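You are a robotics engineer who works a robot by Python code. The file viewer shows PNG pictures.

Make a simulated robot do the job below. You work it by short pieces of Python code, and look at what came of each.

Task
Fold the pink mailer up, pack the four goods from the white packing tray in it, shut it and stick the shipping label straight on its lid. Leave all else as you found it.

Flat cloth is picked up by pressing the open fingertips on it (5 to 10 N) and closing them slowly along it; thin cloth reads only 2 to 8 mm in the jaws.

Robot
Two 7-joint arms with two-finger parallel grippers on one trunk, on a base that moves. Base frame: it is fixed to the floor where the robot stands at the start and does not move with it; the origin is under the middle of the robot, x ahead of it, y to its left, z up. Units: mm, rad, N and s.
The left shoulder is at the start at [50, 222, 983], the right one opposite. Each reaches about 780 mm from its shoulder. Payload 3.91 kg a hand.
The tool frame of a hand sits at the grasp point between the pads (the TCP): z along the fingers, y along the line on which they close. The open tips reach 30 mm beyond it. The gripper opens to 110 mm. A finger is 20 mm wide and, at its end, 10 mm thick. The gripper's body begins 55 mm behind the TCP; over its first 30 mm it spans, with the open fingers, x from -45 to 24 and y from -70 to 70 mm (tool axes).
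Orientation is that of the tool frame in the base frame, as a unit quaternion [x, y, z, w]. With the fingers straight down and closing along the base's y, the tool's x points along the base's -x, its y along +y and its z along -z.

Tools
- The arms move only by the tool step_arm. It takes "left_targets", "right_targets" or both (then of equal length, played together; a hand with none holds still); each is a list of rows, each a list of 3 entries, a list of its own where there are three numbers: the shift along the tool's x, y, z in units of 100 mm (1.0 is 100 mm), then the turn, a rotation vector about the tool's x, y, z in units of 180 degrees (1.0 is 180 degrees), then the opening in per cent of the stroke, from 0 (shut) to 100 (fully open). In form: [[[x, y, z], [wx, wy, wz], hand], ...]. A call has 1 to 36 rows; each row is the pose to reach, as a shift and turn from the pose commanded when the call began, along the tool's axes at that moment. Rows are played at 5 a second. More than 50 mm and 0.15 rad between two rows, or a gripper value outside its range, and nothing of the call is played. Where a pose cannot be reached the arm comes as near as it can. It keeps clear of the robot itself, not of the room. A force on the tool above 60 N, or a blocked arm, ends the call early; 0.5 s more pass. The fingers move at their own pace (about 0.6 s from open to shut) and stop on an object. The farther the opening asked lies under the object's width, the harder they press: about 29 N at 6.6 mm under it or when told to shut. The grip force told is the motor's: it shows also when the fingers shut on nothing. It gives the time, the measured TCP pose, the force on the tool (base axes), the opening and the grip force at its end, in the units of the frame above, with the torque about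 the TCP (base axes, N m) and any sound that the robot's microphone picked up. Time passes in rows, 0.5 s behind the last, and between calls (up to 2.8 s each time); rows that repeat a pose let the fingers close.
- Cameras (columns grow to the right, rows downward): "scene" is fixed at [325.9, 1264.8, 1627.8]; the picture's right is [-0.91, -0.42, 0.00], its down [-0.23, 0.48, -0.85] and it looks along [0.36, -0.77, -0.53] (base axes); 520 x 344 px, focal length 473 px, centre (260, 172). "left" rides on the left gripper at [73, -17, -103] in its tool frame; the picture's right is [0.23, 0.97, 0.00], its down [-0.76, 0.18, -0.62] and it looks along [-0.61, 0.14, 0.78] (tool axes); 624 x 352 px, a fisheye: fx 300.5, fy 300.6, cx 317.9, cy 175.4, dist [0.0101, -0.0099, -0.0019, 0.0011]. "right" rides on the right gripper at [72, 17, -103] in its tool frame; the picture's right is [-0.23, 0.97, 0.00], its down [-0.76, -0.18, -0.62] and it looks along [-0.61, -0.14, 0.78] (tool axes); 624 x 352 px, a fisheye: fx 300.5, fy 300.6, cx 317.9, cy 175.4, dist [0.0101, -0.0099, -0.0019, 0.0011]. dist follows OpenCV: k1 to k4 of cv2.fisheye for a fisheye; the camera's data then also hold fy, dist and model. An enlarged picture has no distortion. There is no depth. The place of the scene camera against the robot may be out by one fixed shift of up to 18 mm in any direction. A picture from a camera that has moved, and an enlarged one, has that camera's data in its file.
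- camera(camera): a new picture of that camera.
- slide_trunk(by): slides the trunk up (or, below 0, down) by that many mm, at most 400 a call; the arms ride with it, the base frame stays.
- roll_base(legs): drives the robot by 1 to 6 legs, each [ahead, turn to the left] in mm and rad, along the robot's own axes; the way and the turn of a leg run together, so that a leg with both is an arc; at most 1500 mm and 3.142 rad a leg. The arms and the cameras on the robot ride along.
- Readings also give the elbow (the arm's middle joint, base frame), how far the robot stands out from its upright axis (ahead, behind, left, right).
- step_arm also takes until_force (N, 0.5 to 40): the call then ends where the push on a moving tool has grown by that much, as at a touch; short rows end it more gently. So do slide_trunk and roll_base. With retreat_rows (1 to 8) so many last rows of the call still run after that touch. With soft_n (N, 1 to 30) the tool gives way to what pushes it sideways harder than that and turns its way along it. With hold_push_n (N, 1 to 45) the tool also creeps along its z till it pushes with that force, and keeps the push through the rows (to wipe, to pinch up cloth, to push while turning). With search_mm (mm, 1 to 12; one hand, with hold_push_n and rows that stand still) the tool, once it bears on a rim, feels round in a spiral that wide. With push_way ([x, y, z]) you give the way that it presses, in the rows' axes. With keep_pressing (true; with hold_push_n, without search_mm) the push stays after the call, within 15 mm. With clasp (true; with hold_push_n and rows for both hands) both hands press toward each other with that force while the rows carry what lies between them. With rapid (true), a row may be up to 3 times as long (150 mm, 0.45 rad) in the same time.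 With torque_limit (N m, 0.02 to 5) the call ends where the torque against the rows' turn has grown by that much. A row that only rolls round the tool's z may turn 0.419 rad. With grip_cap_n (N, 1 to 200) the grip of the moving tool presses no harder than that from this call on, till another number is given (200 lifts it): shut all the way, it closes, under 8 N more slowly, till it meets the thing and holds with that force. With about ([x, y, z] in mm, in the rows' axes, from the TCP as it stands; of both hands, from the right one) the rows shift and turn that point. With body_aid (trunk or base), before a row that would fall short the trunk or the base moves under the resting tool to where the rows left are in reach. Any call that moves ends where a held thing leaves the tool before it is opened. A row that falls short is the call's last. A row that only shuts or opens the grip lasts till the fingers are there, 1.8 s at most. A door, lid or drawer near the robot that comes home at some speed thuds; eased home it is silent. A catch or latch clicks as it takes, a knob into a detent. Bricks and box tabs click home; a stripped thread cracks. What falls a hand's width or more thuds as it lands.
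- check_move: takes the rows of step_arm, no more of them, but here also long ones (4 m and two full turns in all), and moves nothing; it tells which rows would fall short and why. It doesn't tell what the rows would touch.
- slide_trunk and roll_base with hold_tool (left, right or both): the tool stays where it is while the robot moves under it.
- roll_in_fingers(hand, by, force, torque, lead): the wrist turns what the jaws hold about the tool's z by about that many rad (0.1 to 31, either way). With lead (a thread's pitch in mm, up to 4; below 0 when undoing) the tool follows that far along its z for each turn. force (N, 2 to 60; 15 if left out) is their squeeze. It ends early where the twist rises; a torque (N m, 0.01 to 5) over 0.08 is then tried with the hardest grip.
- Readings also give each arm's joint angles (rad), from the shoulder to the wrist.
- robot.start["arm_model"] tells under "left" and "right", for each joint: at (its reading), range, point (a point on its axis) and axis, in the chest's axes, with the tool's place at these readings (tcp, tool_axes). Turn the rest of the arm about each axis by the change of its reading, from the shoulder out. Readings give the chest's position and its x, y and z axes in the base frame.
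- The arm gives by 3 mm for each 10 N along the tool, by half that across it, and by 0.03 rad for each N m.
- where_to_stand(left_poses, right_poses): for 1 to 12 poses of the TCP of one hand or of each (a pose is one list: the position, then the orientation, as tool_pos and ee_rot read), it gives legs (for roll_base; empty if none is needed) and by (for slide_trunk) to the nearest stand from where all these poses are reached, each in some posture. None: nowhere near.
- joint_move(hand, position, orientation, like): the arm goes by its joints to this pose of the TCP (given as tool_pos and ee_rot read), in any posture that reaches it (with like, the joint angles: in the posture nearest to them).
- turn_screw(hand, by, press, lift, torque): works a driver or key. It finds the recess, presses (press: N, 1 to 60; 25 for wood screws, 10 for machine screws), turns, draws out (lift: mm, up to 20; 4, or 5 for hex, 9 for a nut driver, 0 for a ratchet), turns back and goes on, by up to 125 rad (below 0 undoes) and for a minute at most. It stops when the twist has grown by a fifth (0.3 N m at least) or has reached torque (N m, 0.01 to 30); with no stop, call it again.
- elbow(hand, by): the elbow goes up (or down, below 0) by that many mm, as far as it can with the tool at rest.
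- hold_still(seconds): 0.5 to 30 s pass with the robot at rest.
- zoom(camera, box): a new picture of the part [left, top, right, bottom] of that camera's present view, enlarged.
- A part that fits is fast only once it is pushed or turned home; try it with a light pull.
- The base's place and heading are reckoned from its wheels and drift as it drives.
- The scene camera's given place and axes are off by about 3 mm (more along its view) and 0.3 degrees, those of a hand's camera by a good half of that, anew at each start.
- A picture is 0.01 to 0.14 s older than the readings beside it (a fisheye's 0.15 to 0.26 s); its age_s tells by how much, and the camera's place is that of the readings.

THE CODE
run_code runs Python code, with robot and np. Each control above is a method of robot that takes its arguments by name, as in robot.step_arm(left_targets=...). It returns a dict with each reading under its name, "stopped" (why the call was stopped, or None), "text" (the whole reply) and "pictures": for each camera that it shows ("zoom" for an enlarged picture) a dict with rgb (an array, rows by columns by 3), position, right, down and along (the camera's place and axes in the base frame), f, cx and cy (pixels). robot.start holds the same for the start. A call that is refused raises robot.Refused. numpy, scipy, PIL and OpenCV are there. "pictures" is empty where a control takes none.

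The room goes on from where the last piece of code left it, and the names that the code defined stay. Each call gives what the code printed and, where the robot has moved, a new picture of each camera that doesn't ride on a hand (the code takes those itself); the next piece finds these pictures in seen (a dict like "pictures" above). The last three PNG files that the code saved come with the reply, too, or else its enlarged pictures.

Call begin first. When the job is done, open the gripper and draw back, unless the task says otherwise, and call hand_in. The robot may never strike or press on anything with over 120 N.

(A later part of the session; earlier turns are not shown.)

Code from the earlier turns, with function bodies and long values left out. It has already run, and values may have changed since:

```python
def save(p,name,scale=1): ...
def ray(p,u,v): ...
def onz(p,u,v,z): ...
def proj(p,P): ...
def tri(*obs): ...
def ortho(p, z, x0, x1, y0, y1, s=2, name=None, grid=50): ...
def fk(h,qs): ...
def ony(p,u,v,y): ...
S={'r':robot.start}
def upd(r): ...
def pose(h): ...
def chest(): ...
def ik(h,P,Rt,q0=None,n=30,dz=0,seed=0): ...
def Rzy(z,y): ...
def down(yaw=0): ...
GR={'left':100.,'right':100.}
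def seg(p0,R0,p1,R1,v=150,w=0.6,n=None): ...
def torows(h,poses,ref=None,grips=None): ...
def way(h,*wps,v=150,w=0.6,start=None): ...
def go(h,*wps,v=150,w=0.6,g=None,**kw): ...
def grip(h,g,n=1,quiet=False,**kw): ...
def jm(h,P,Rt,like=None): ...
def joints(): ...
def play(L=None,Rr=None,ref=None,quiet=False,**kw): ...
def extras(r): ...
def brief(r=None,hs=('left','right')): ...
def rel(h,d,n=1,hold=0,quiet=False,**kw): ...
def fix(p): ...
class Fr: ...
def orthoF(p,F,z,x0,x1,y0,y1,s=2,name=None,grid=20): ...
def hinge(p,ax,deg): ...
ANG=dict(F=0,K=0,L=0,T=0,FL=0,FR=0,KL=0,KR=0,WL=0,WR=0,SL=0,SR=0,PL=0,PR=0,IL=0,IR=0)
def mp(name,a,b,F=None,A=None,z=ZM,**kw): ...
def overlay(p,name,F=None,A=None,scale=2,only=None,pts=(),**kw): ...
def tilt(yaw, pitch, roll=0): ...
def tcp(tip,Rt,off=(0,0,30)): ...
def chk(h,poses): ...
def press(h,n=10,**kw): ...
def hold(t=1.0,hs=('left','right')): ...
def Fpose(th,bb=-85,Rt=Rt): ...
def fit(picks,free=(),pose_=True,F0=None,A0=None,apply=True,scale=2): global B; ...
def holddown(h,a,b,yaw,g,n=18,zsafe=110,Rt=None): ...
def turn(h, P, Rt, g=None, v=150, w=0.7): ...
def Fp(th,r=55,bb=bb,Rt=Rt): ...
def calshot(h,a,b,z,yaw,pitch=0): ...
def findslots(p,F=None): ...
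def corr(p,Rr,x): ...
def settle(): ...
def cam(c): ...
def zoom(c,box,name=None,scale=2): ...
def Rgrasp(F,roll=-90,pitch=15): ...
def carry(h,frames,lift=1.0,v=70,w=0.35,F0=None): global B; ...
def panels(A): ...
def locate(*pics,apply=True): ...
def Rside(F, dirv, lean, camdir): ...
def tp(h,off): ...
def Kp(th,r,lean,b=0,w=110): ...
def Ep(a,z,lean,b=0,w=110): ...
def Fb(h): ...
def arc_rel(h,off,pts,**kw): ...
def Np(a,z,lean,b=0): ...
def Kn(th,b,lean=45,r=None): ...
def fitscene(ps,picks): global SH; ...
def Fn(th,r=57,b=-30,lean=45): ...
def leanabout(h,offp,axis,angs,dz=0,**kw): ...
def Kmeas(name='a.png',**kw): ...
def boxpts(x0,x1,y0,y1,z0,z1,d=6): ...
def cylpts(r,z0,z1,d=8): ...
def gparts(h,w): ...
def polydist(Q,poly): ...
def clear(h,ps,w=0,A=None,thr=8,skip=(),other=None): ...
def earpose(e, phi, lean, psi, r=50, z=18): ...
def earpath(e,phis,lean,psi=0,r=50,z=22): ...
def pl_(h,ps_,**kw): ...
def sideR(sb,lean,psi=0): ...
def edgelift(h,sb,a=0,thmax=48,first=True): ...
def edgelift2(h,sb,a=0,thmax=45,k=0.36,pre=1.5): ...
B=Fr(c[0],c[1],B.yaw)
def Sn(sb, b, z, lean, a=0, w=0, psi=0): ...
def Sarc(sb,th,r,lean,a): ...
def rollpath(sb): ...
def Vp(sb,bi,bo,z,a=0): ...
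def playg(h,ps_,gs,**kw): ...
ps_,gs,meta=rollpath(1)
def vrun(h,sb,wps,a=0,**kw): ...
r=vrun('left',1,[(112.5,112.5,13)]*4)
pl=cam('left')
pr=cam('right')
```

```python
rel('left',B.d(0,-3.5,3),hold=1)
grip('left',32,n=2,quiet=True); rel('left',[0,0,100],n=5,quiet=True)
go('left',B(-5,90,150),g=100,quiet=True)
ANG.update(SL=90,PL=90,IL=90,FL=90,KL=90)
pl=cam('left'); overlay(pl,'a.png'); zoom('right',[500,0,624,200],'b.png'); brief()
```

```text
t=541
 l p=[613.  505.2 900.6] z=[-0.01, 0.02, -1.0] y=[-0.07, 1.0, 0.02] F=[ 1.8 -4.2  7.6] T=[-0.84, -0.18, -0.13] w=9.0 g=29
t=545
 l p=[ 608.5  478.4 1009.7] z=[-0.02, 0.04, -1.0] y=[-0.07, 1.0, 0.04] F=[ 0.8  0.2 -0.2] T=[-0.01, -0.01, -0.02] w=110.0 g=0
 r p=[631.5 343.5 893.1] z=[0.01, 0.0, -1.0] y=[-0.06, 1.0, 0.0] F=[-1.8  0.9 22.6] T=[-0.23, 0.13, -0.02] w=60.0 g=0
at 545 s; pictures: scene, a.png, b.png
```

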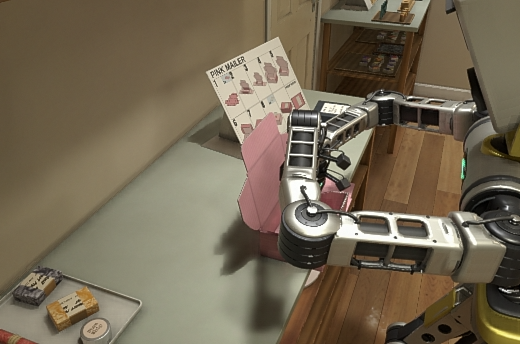

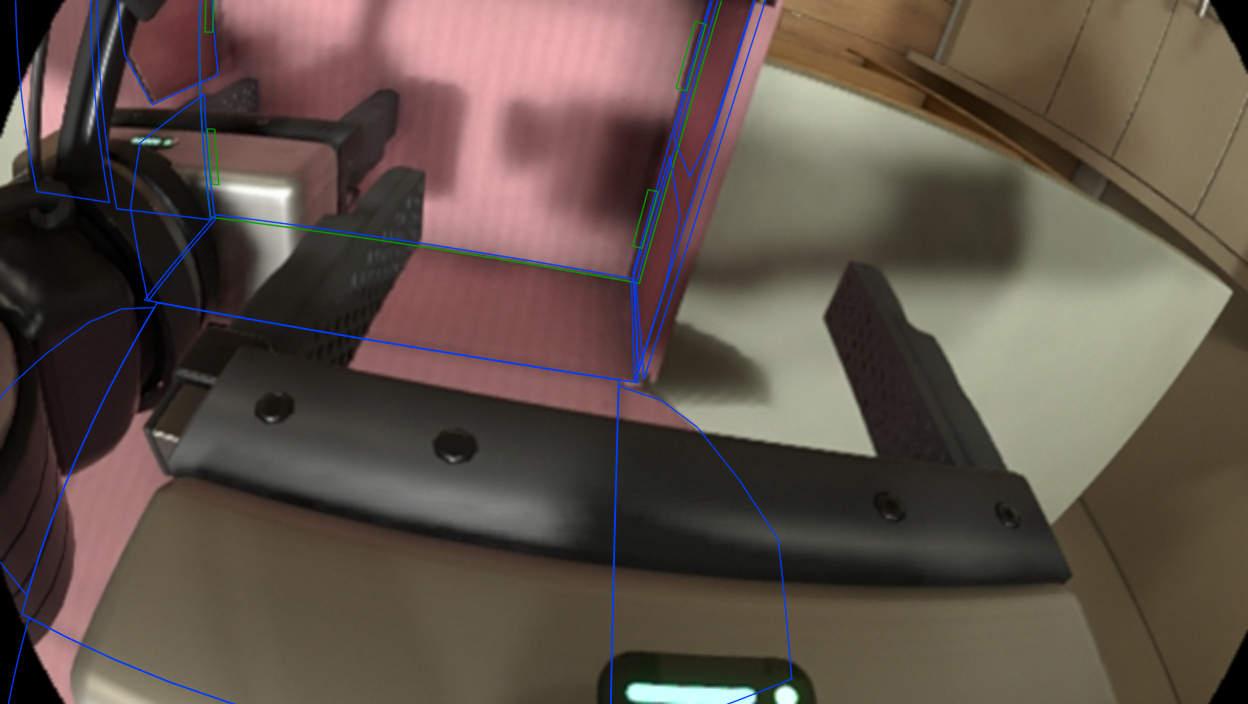

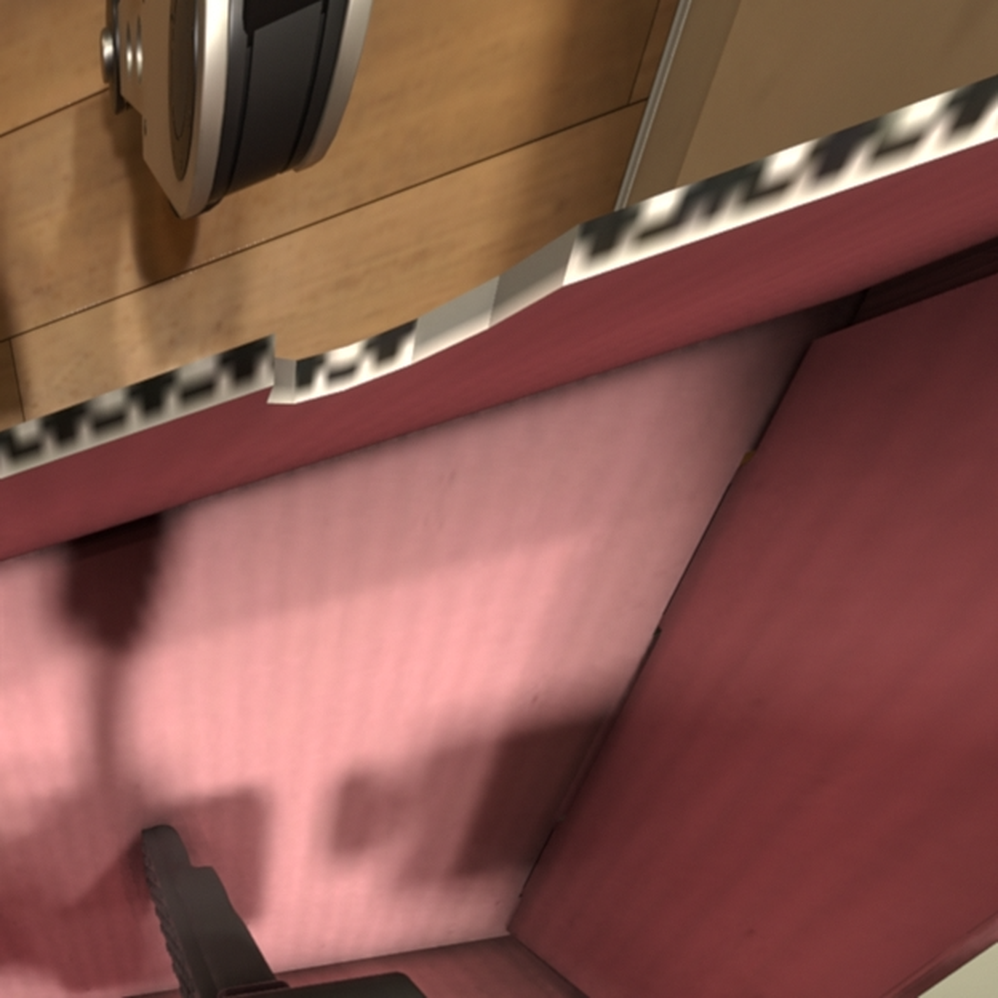

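```python
ANG.update(SL=87)
go('left',(B(-10,130,170),down(B.yaw)),quiet=True)
rel('right',[0,0,100],n=5,quiet=True)
go('right',(B(-20,-235,130),down(B.yaw)),g=100,quiet=True)
pr=cam('right'); orthoF(pr,B,1,-100,90,-300,-90,s=4,name='c.png',grid=10); overlay(pr,'b.png')
holddown('left',8,50,0,55,n=22,zsafe=140)
pl=cam('left'); overlay(pl,'a.png')
for ln in (35,40): print(ln,clear('right',Sn(-1,251,-7,ln,-62)))
```

```text
>> ["stopped in row 7 (left hand): the force on the tool changed by as much as was asked; the commanded pose now lies on the row's line, as far along as the tool got"]
t=557
 l p=[626.3 441.9 892.4] z=[0.0, 0.0, -1.0] y=[-0.06, 1.0, -0.0] F=[-2.1  1.1 22.5] T=[0.31, 0.1, 0.03] w=61.3 g=1
35 {'f1/table': -13, 'f1/IR': -1, 'f2/table': -18, 'f2/IR': 3}
40 {'f1/table': -13, 'f1/IR': 0, 'f2/table': -20, 'f2/IR': 4, 'body/table': 6}
at 558 s; pictures: scene, c.png, b.png, a.png
```

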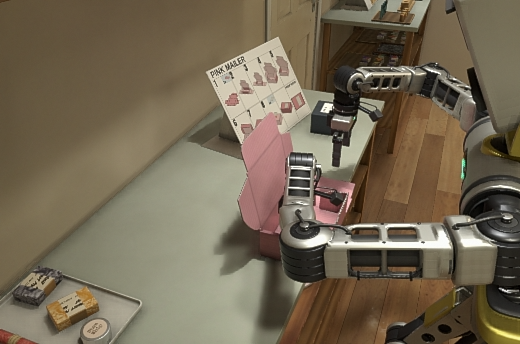

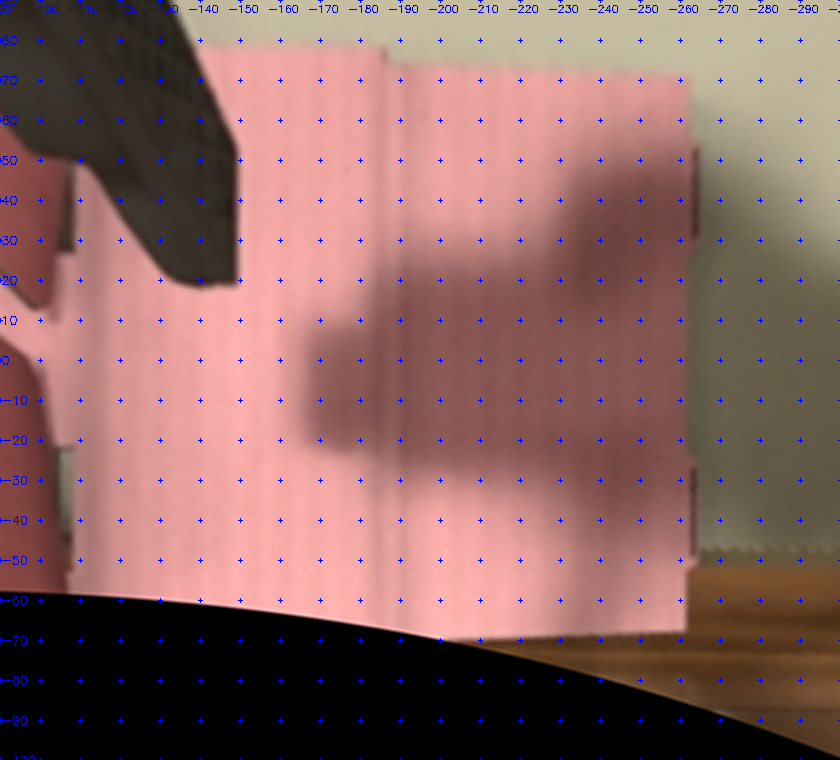

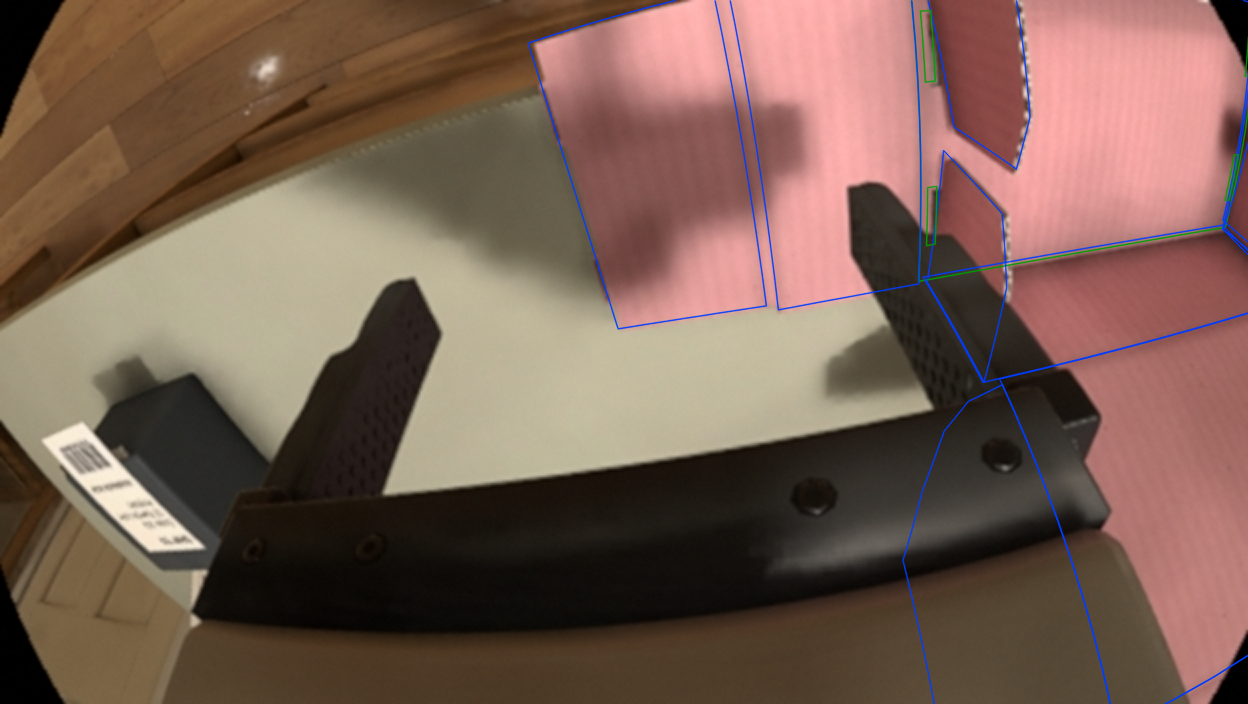

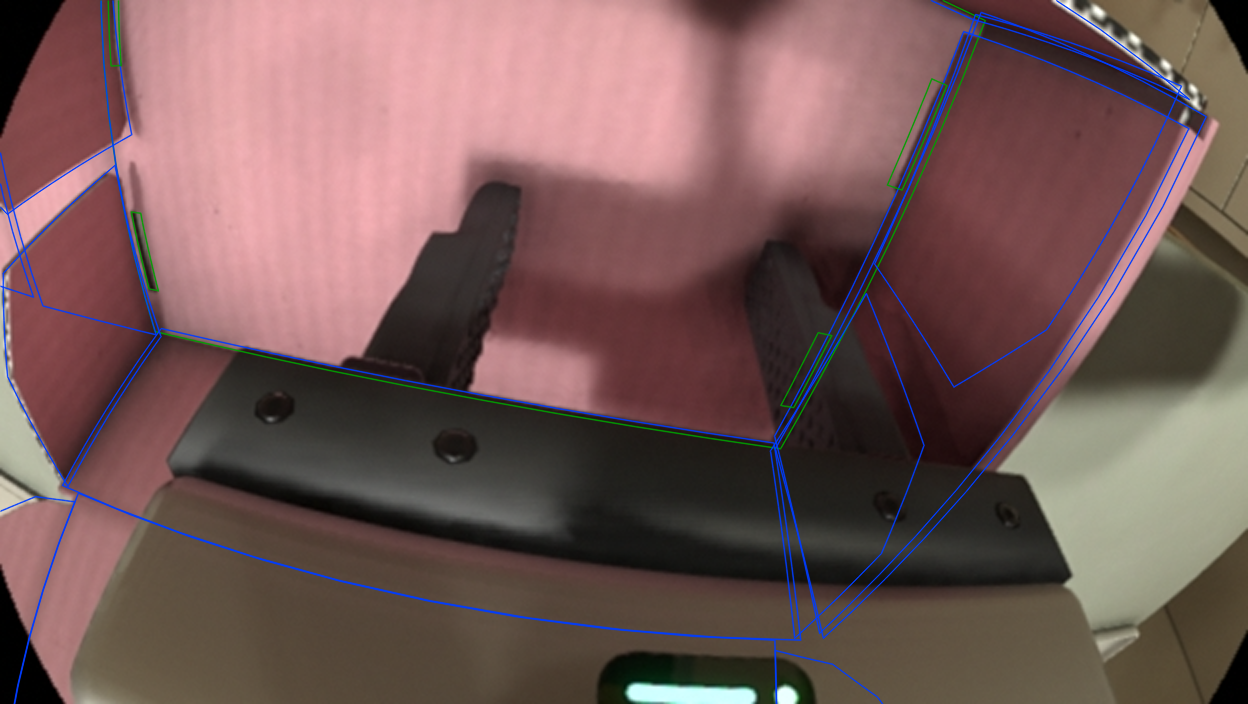

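```python
c=B(1,0.5,0); B=Fr(c[0],c[1],B.yaw)
GR['right']=0
path1=[Sarc(-1,t,np.interp(t,[0,15,40,90],[135,131,120,112]),np.interp(t,[0,20],[37,50]),np.interp(t,[0,10,45],[-64,-62,0])) for t in np.arange(0,88,3.)]
ps_,gs,meta=rollpath(-1)
r=robot.check_move(right_targets=torows('right',[Sn(-1,290,60,37,-65),Sn(-1,283,-7,37,-65),Sn(-1,251,-7,37,-65)]+path1[::4]+ps_[::3]+[Vp(-1,65,120,45)[0],Vp(-1,75,118,24)[0],Vp(-1,108,117,18)[0]])); print(r['text'])
if 'every row' in r['text']:
    go('right',Sn(-1,290,60,37,-65),quiet=True); r=go('right',Sn(-1,283,-7,37,-65),v=60,until_force=5,quiet=True)
    if not r['stopped']:
        go('right',Sn(-1,251,-7,37,-65),v=40,quiet=True); print(Fb('right'))
        pl_('right',path1[:11],quiet=True); print(Fb('right'))
        overlay(cam('right'),'a.png',A=dict(ANG,SR=22,PR=12,IR=12))
```

```text
every row is in reach
[-2.  -7.4  0.2]
[ 0.3 -2.6 -0.6]
at 567 s; pictures: scene, a.png
```

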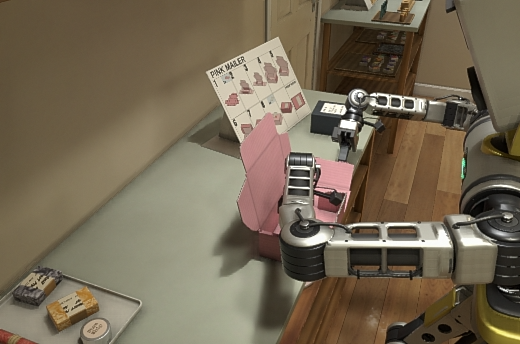

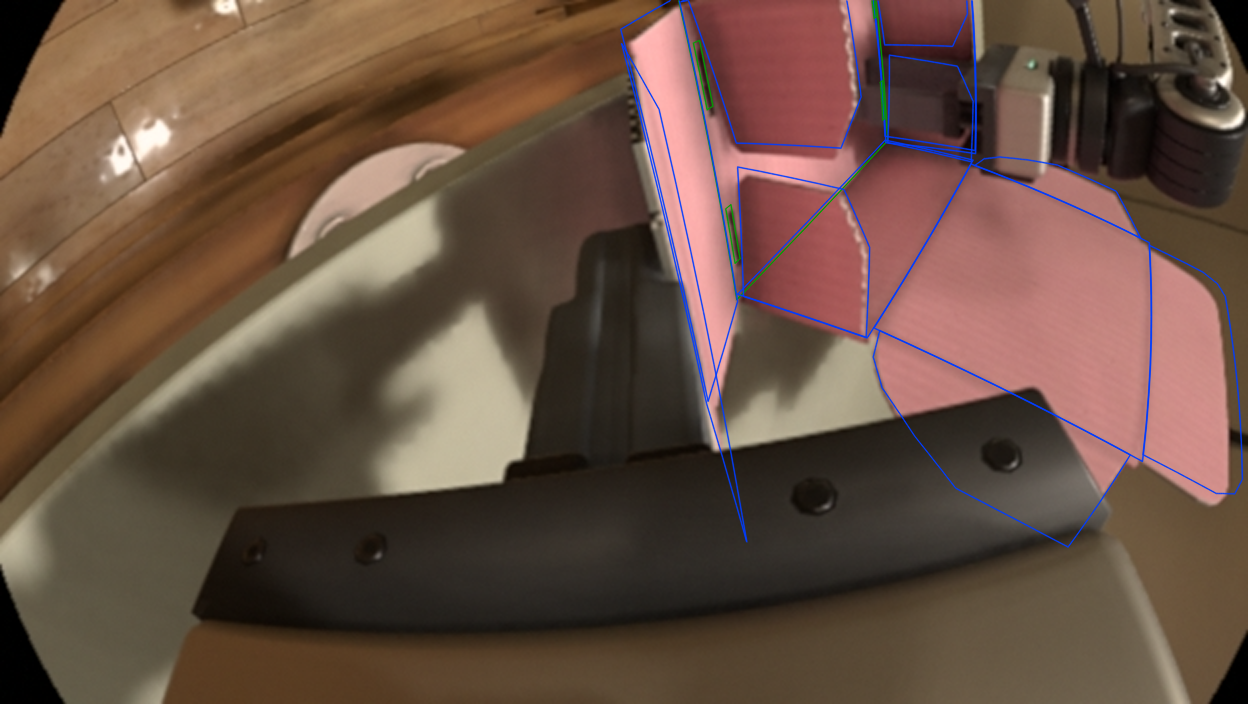

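```python
pl_('right',path1[11:],quiet=True); print(Fb('right'),tp('right',(0,9,28.5)))
playg('right',ps_[:7],gs[:7]); print(Fb('right'))
playg('right',ps_[7:],gs[7:]); brief(); print(tp('right',(0,38.5,30)))
pr=cam('right'); overlay(pr,'a.png',A=dict(ANG,SR=90,PR=45,IR=45)); pl=cam('left'); overlay(pl,'b.png',A=dict(ANG,SR=90,PR=45,IR=45))
```

```text
[-0.4 -0.9  1.2] [   1.  -118.6  114.5]
[ 0.9 -1.4  1.5]
t=577
 l p=[627.8 441.8 892.6] z=[0.01, -0.0, -1.0] y=[-0.07, 1.0, -0.0] F=[ 0.6  0.  20.7] T=[0.24, 0.05, 0.18] w=61.3 g=0
 r p=[627.4 289.5 964.5] z=[0.0, 0.0, -1.0] y=[-0.06, 1.0, 0.0] F=[-0.4  0.   3. ] T=[0.09, 0.05, 0.04] w=76.7 g=0
[ -0.9 -64.3  74. ]
at 577 s; pictures: scene, a.png, b.png
```

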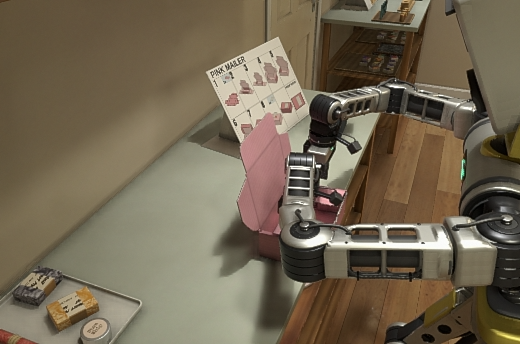

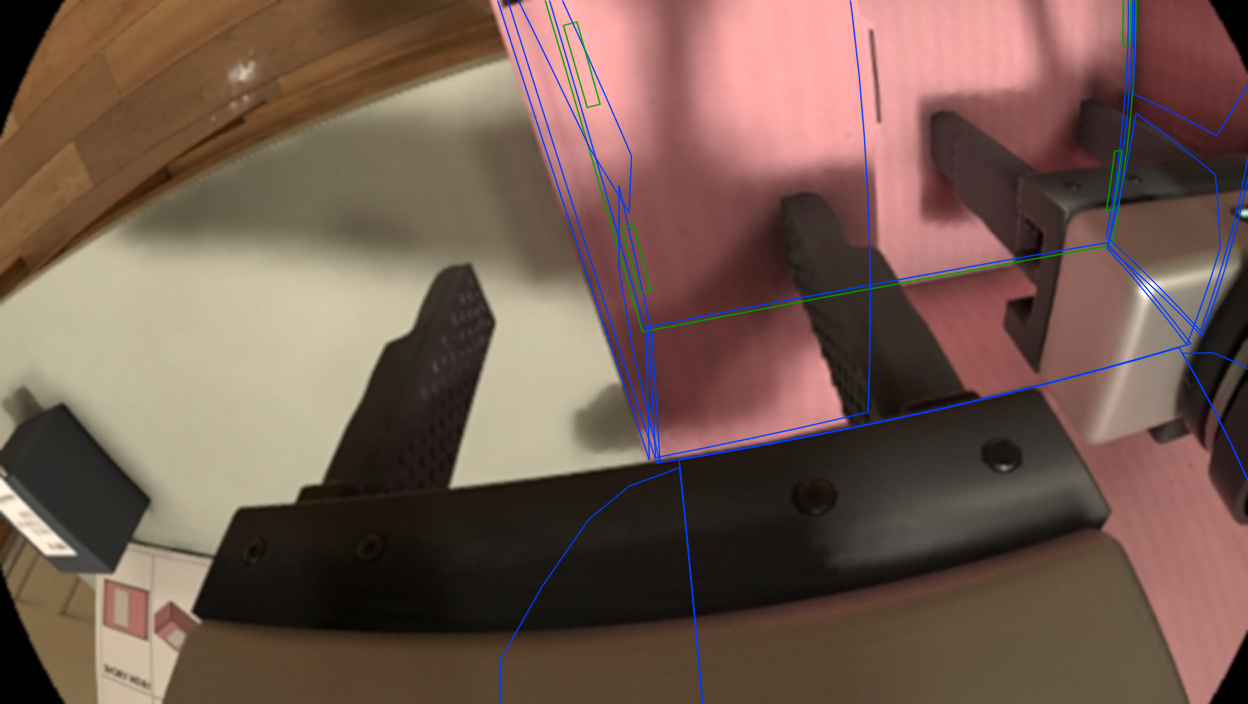

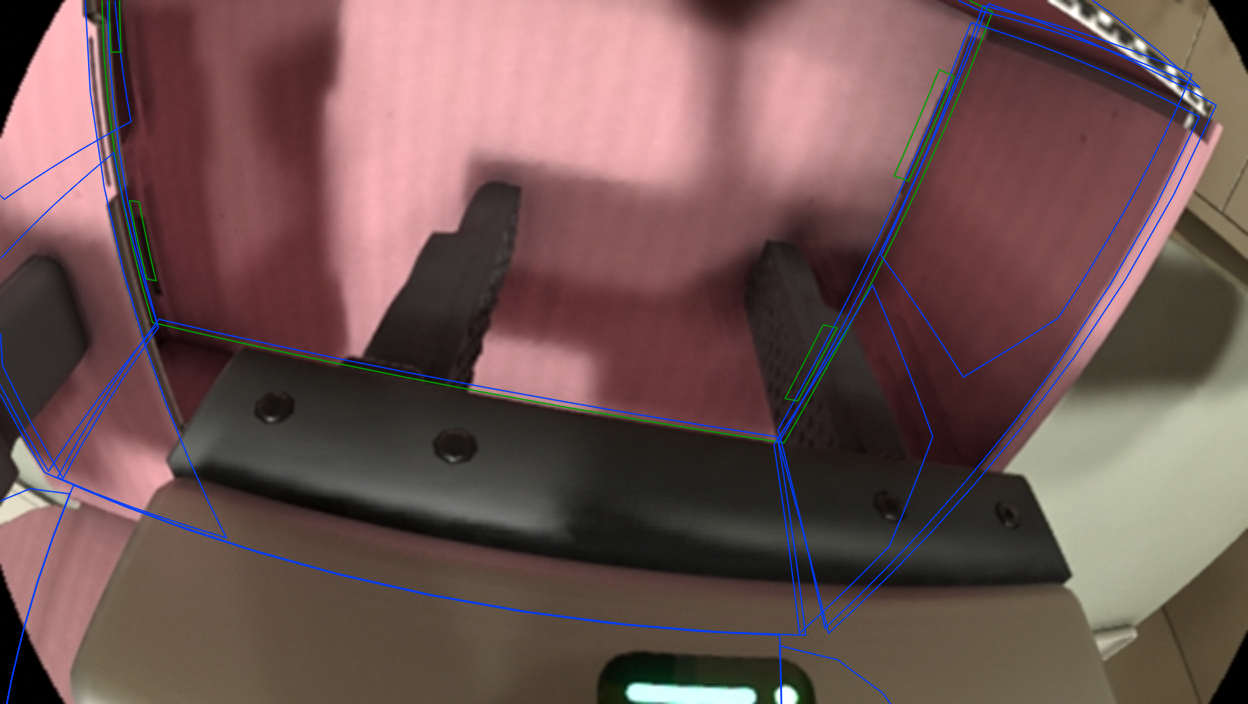

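```python
vrun('right',-1,[(65,142,71),(65,142,67),(65,142,63),(65,137,59),(65,132,55),(66,128,51),(66,123,47),(67,120,43)])
if np.linalg.norm(Fb('right'))<15:
    vrun('right',-1,[(67,120,39),(67,120,35),(71,120,31),(75,120,27),(75,120,24),(79,119,21),(83,119,18)])
if np.linalg.norm(Fb('right'))<15:
    vrun('right',-1,[(87,119,17),(91,119,17),(95,118.5,17.5),(99,118,18),(103,117.5,18),(107,117,18),(112,112,18),(112,112,18),(112,112,18)])
save(cam('right'),'a.png',2); save(cam('left'),'b.png',2); brief()
```

```text
pads b 66.7 120.1 z 43.3 [-0.2  1.3  2.8] grip 0.7
pads b 82.2 118.2 z 18.3 [0.9 0.7 1. ] grip 1.1
pads b 106.4 115.1 z 21.0 [-1.2  7.4  3.9] grip 28.6
t=583
 l p=[628.8 441.2 893.6] z=[0.01, -0.0, -1.0] y=[-0.07, 1.0, -0.0] F=[ 1.6 -2.  20.6] T=[0.3, 0.08, 0.19] w=60.8 g=0
 r p=[628.4 281.6 911.5] z=[0.0, 0.0, -1.0] y=[-0.07, 1.0, 0.0] F=[-1.9  8.1  3.9] T=[-0.05, -0.04, 0.15] w=8.7 g=29
at 583 s; pictures: scene, a.png, b.png
```

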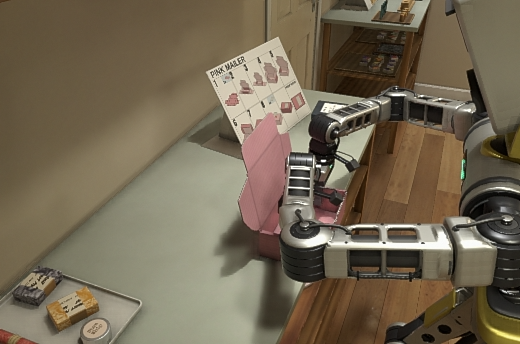

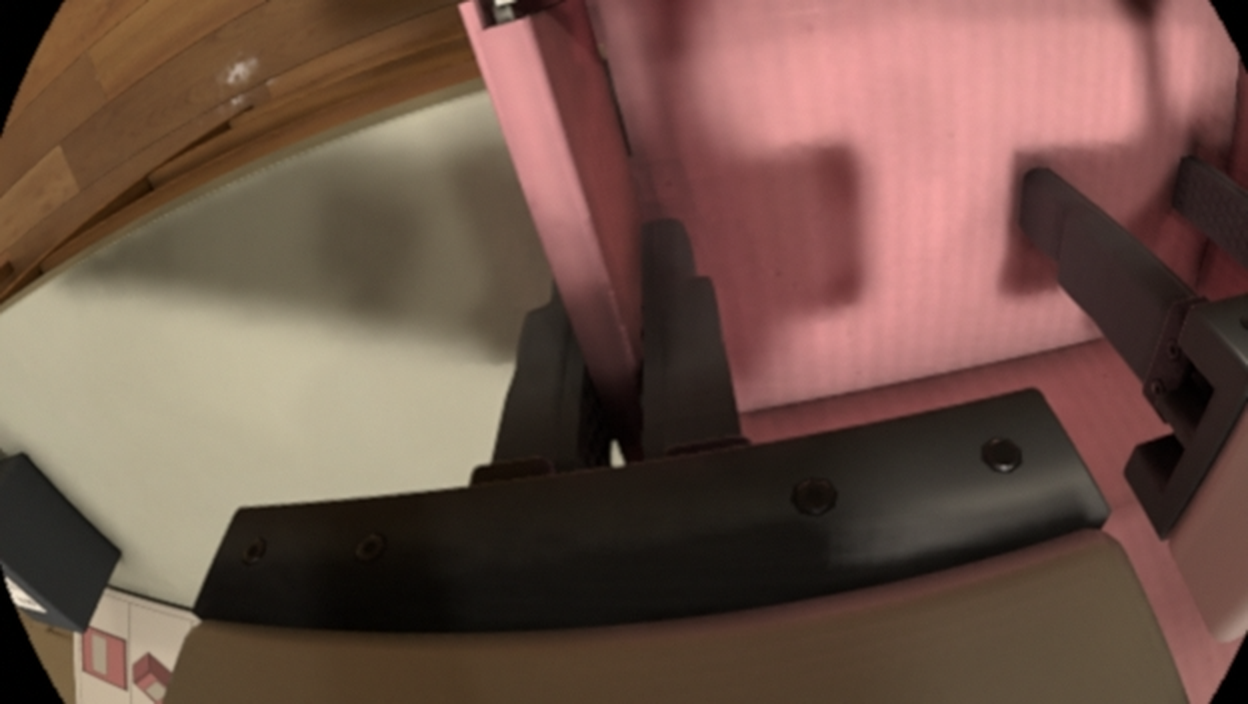

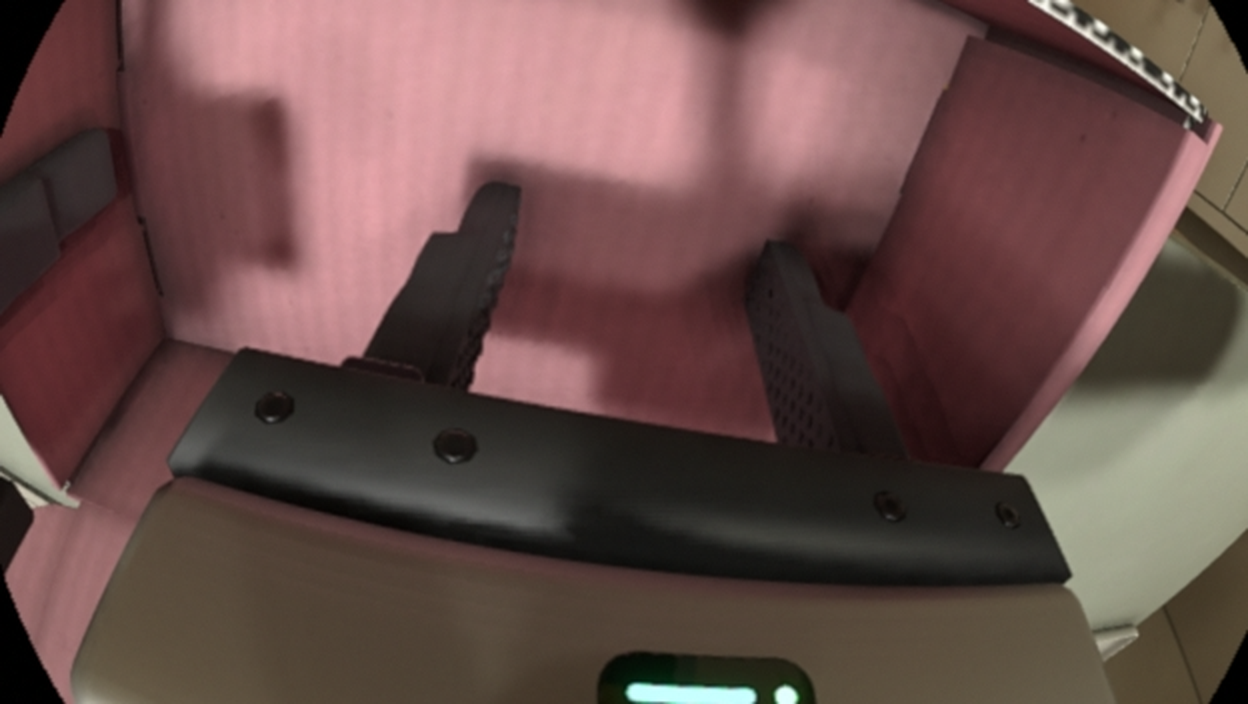

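```python
rel('right',B.d(0,1.5,-2),n=2,hold=2); rel('right',B.d(0,0,-2),n=2,hold=2)
zoom('left',[0,0,170,190],'a.png')
```

```text
t=584
 r p=[628.4 281.6 911.5] z=[0.0, 0.0, -1.0] y=[-0.07, 1.0, 0.0] F=[-3.1  5.9  7.2] T=[-0.03, -0.06, 0.16] w=8.7 g=29
t=585
 r p=[628.5 281.6 911.5] z=[0.0, 0.0, -1.0] y=[-0.07, 1.0, 0.0] F=[-5.  -0.1 13.7] T=[0.0, 0.0, 0.17] w=8.7 g=29
at 586 s; pictures: scene, a.png
```

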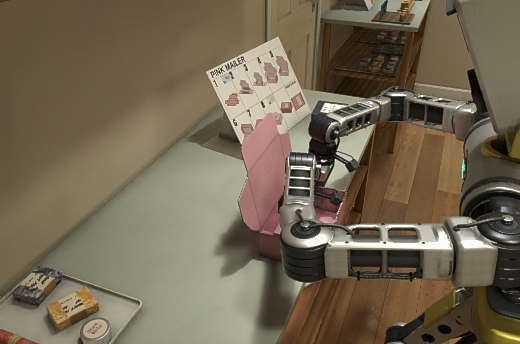

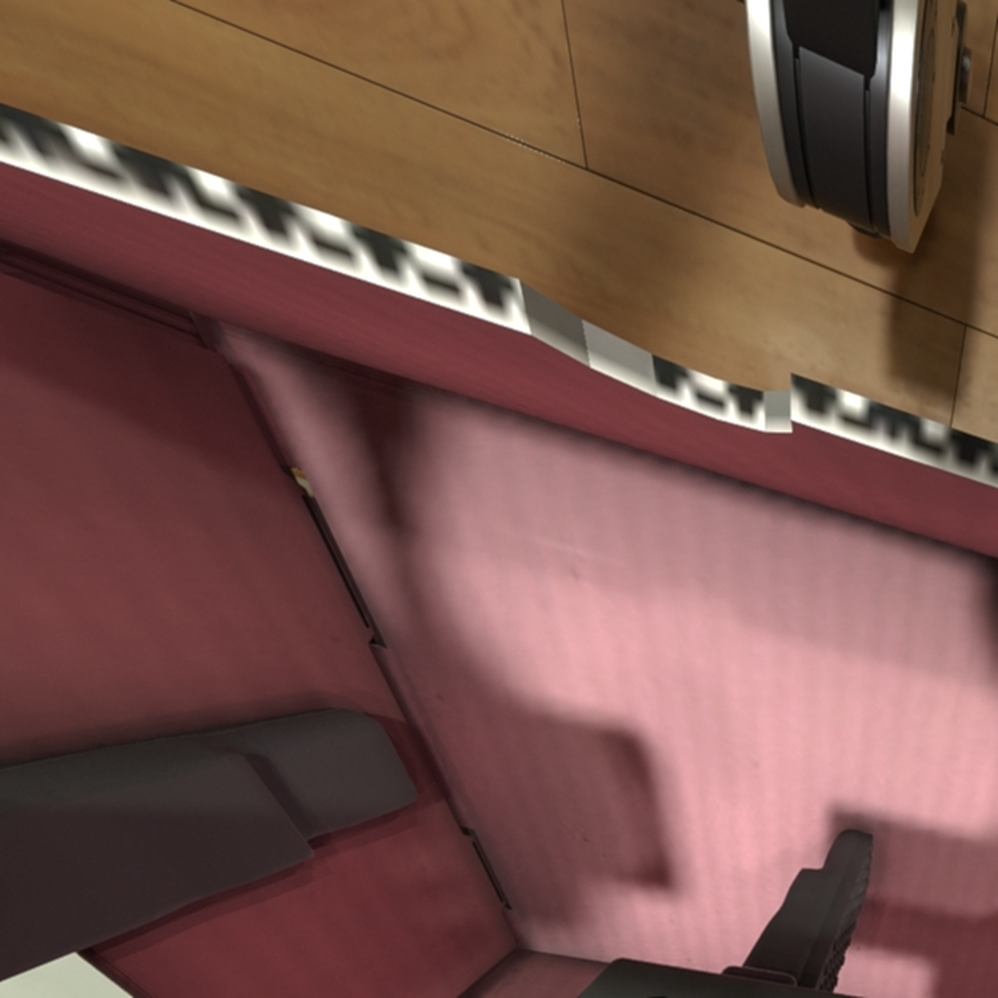

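```python
rel('right',B.d(1,0,3.5),n=1,hold=1)
r=grip('right',17,n=3); extras(r)
zoom('left',[0,0,170,190],'a.png'); save(cam('right'),'b.png',2)
```

```text
t=586
 r p=[628.5 281.6 911.5] z=[0.0, 0.0, -1.0] y=[-0.07, 1.0, 0.0] F=[-5.5  1.6  7.3] T=[0.05, -0.12, 0.17] w=8.7 g=28
t=588
 l p=[628.9 441.2 893.6] z=[0.01, -0.0, -1.0] y=[-0.07, 1.0, -0.0] F=[-0.3  0.5 23.7] T=[0.28, 0.08, 0.15] w=60.8 g=0
 r p=[628.3 281.7 911.9] z=[0.0, 0.0, -1.0] y=[-0.07, 1.0, -0.0] F=[ 0.   0.6 -0.8] T=[-0.01, -0.01, 0.0] w=18.7 g=0
at 589 s; pictures: scene, a.png, b.png
```

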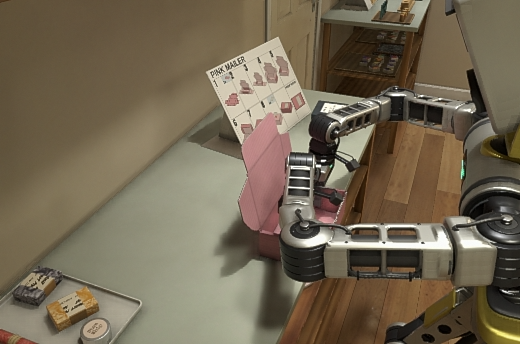

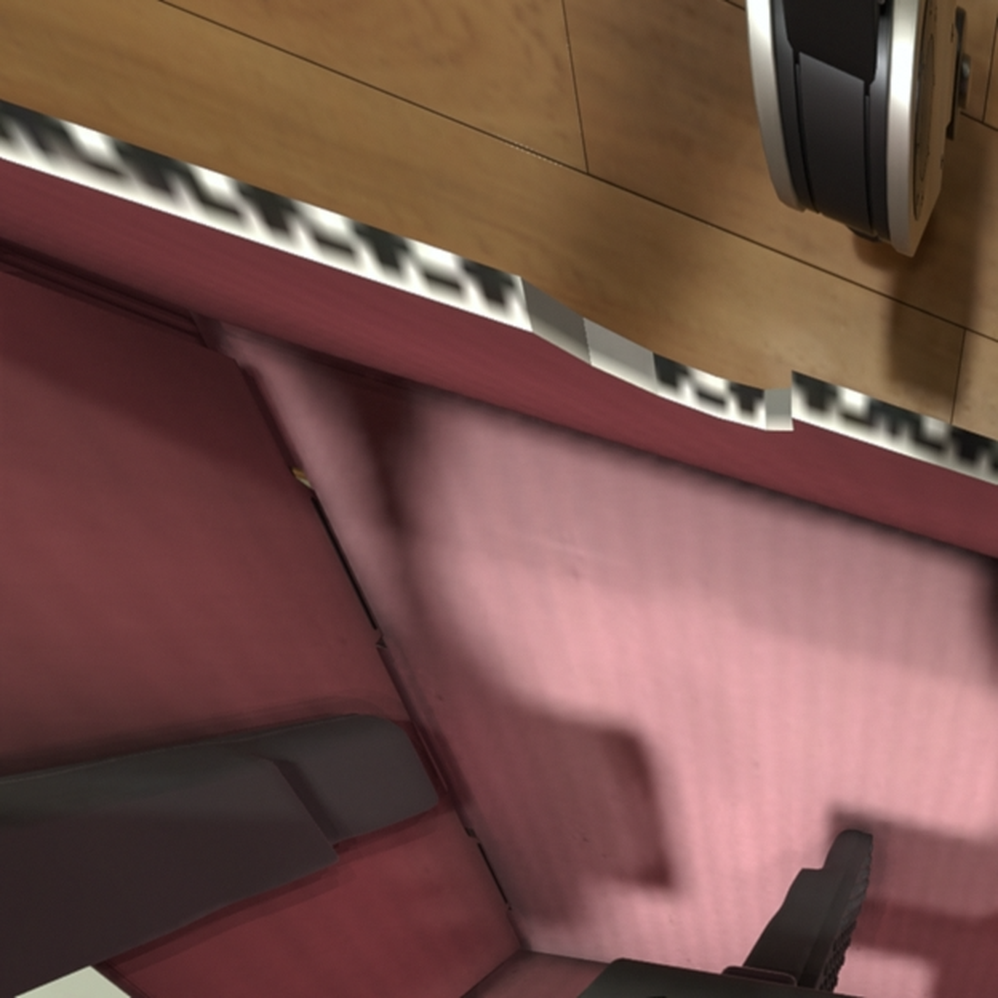

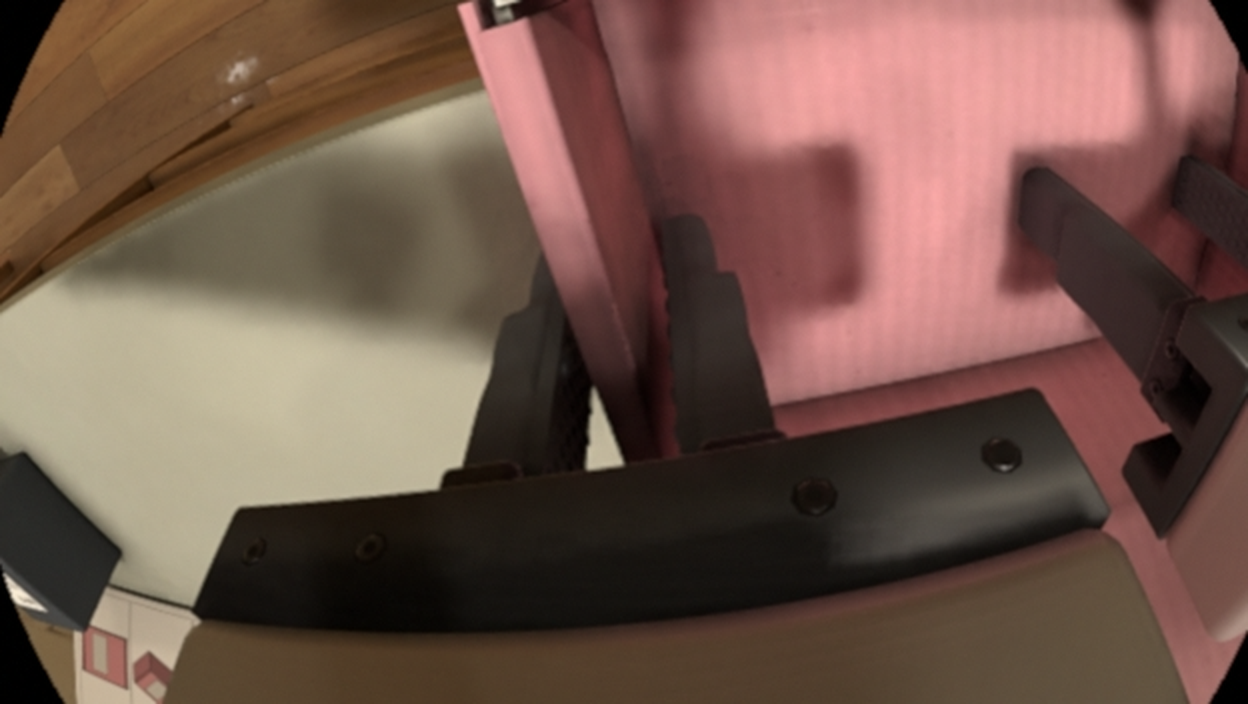

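```python
go('right',(B(0,-111.5,118),down(B.yaw)),v=60,quiet=True)
pr=cam('right'); save(pr,'b.png',2)
grip('right',0,n=1,quiet=True)
go('right',B(0,-107,114),v=30,quiet=True)
r=go('right',B(0,-107,98),v=10,until_force=5,quiet=True); print(tp('right',(0,0,30)),Fb('right'))
if r['stopped']:
    for i in range(4):
        r=rel('right',[0,0,-2],n=2,hold=1,quiet=True); print(tp('right',(0,0,30)),Fb('right'))
        if 'click' in r['text'] : break
zoom('left',[0,0,170,190],'a.png'); save(cam('right'),'c.png',2)
```

```text
>> ["stopped in row 8 (right hand): the force on the tool changed by as much as was asked; the commanded pose now lies on the row's line, as far along as the tool got"]
[  -0.5 -109.    75.9] [ 0.9 -0.8  1.5]
[  -0.7 -109.1   75.9] [ 2.2 -0.8  3.6]
[  -0.7 -109.    75.7] [-0.3 -3.1  7.5]
[  -0.7 -108.2   75.8] [-2.6 -2.  11.7]
[  -0.7 -108.4   75.7] [-0.6 -1.2 14. ]
at 598 s; pictures: scene, b.png, a.png, c.png
```

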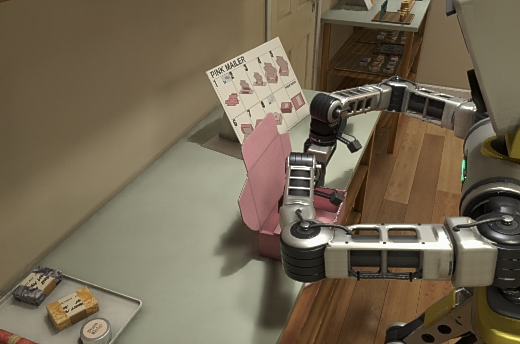

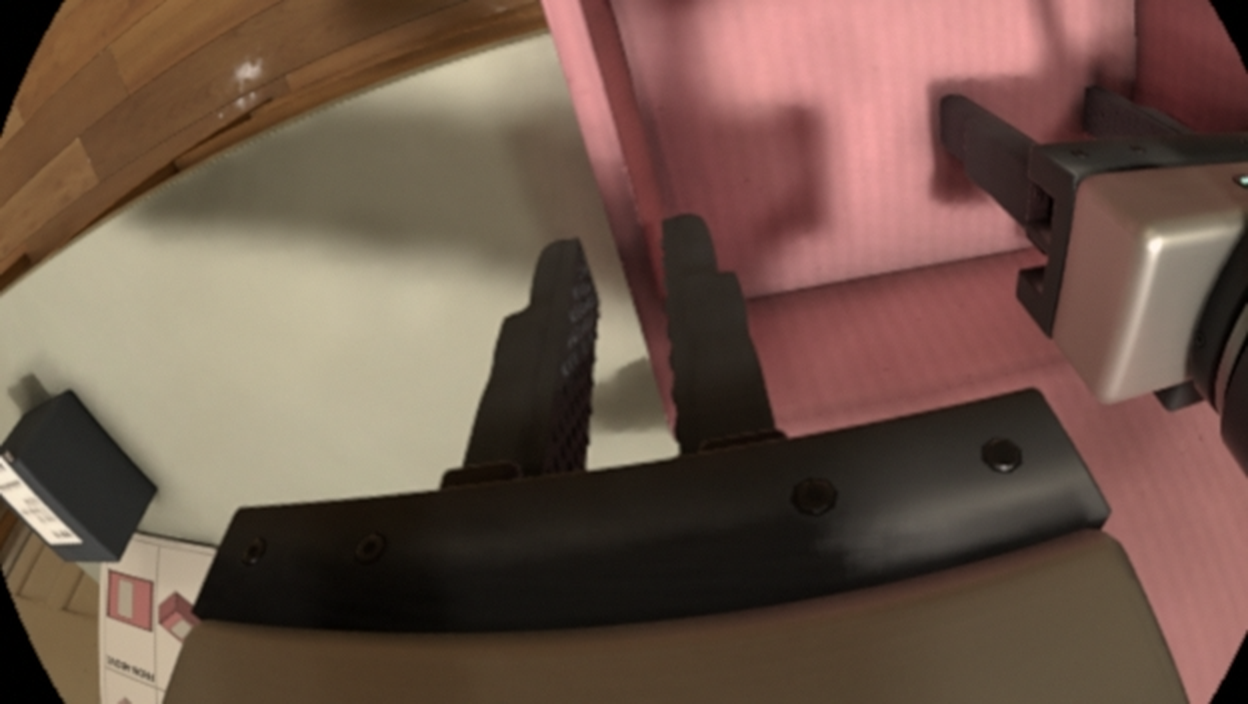

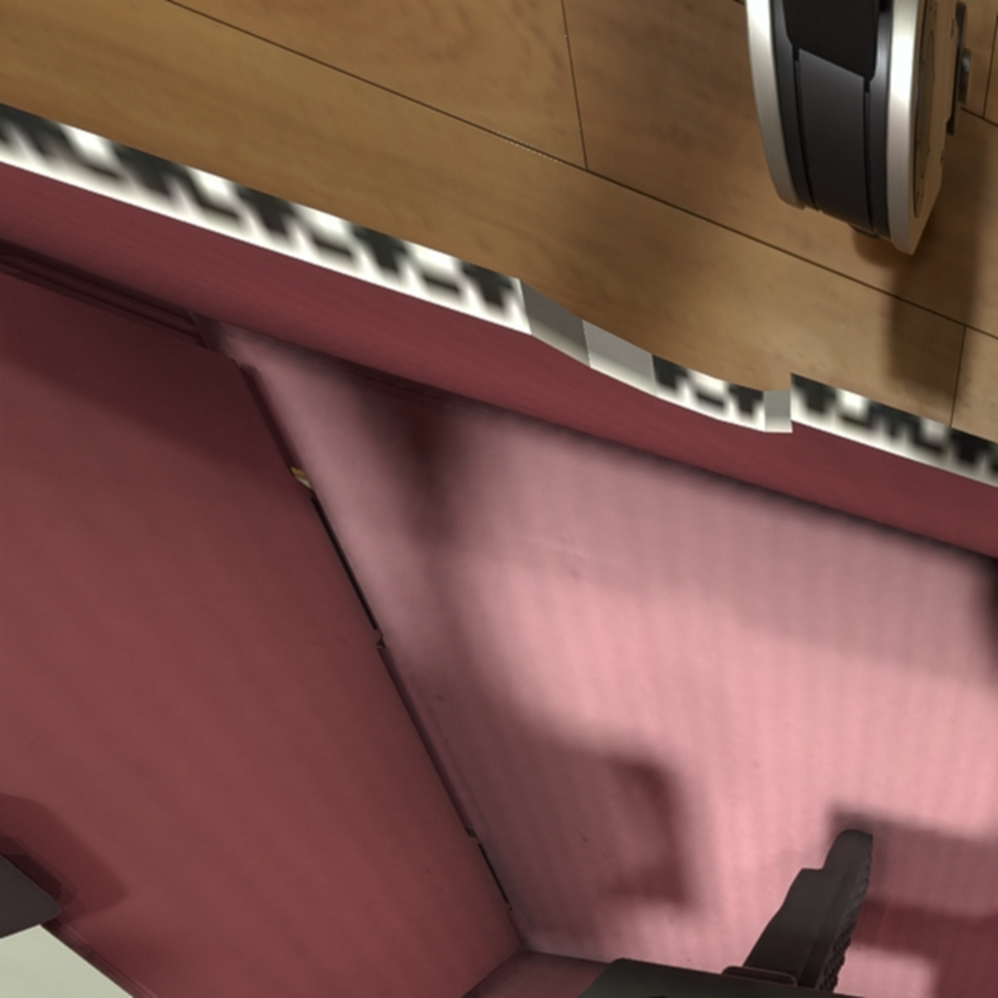

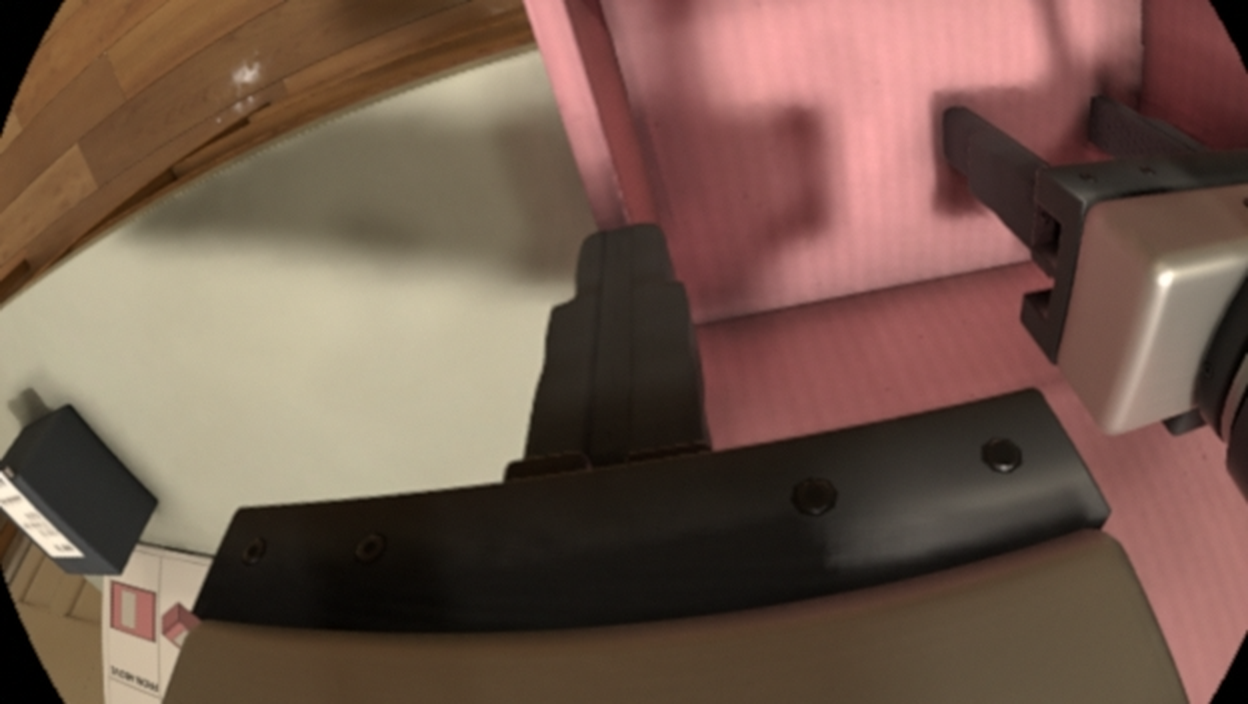

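```python
for i in range(5):
    r=rel('right',[0,0,-1.5],n=2,hold=1,quiet=True); print(tp('right',(0,0,30)),Fb('right'))
    if 'click' in r['text'] or Fb('right')[2]>26: break
zoom('left',[30,60,100,170],'a.png'); zoom('left',[410,20,500,120],'b.png')
```

```text
[  -0.7 -108.2   75.7] [-3.4 -3.5 17. ]
[  -0.7 -108.2   75.7] [-2.4 -1.7 18.1]
[  -0.7 -108.1   75.6] [-1.5 -1.6 22.8]
[  -0.7 -108.1   75.6] [-2.8 -2.4 27.3]
at 601 s; pictures: scene, a.png, b.png
```

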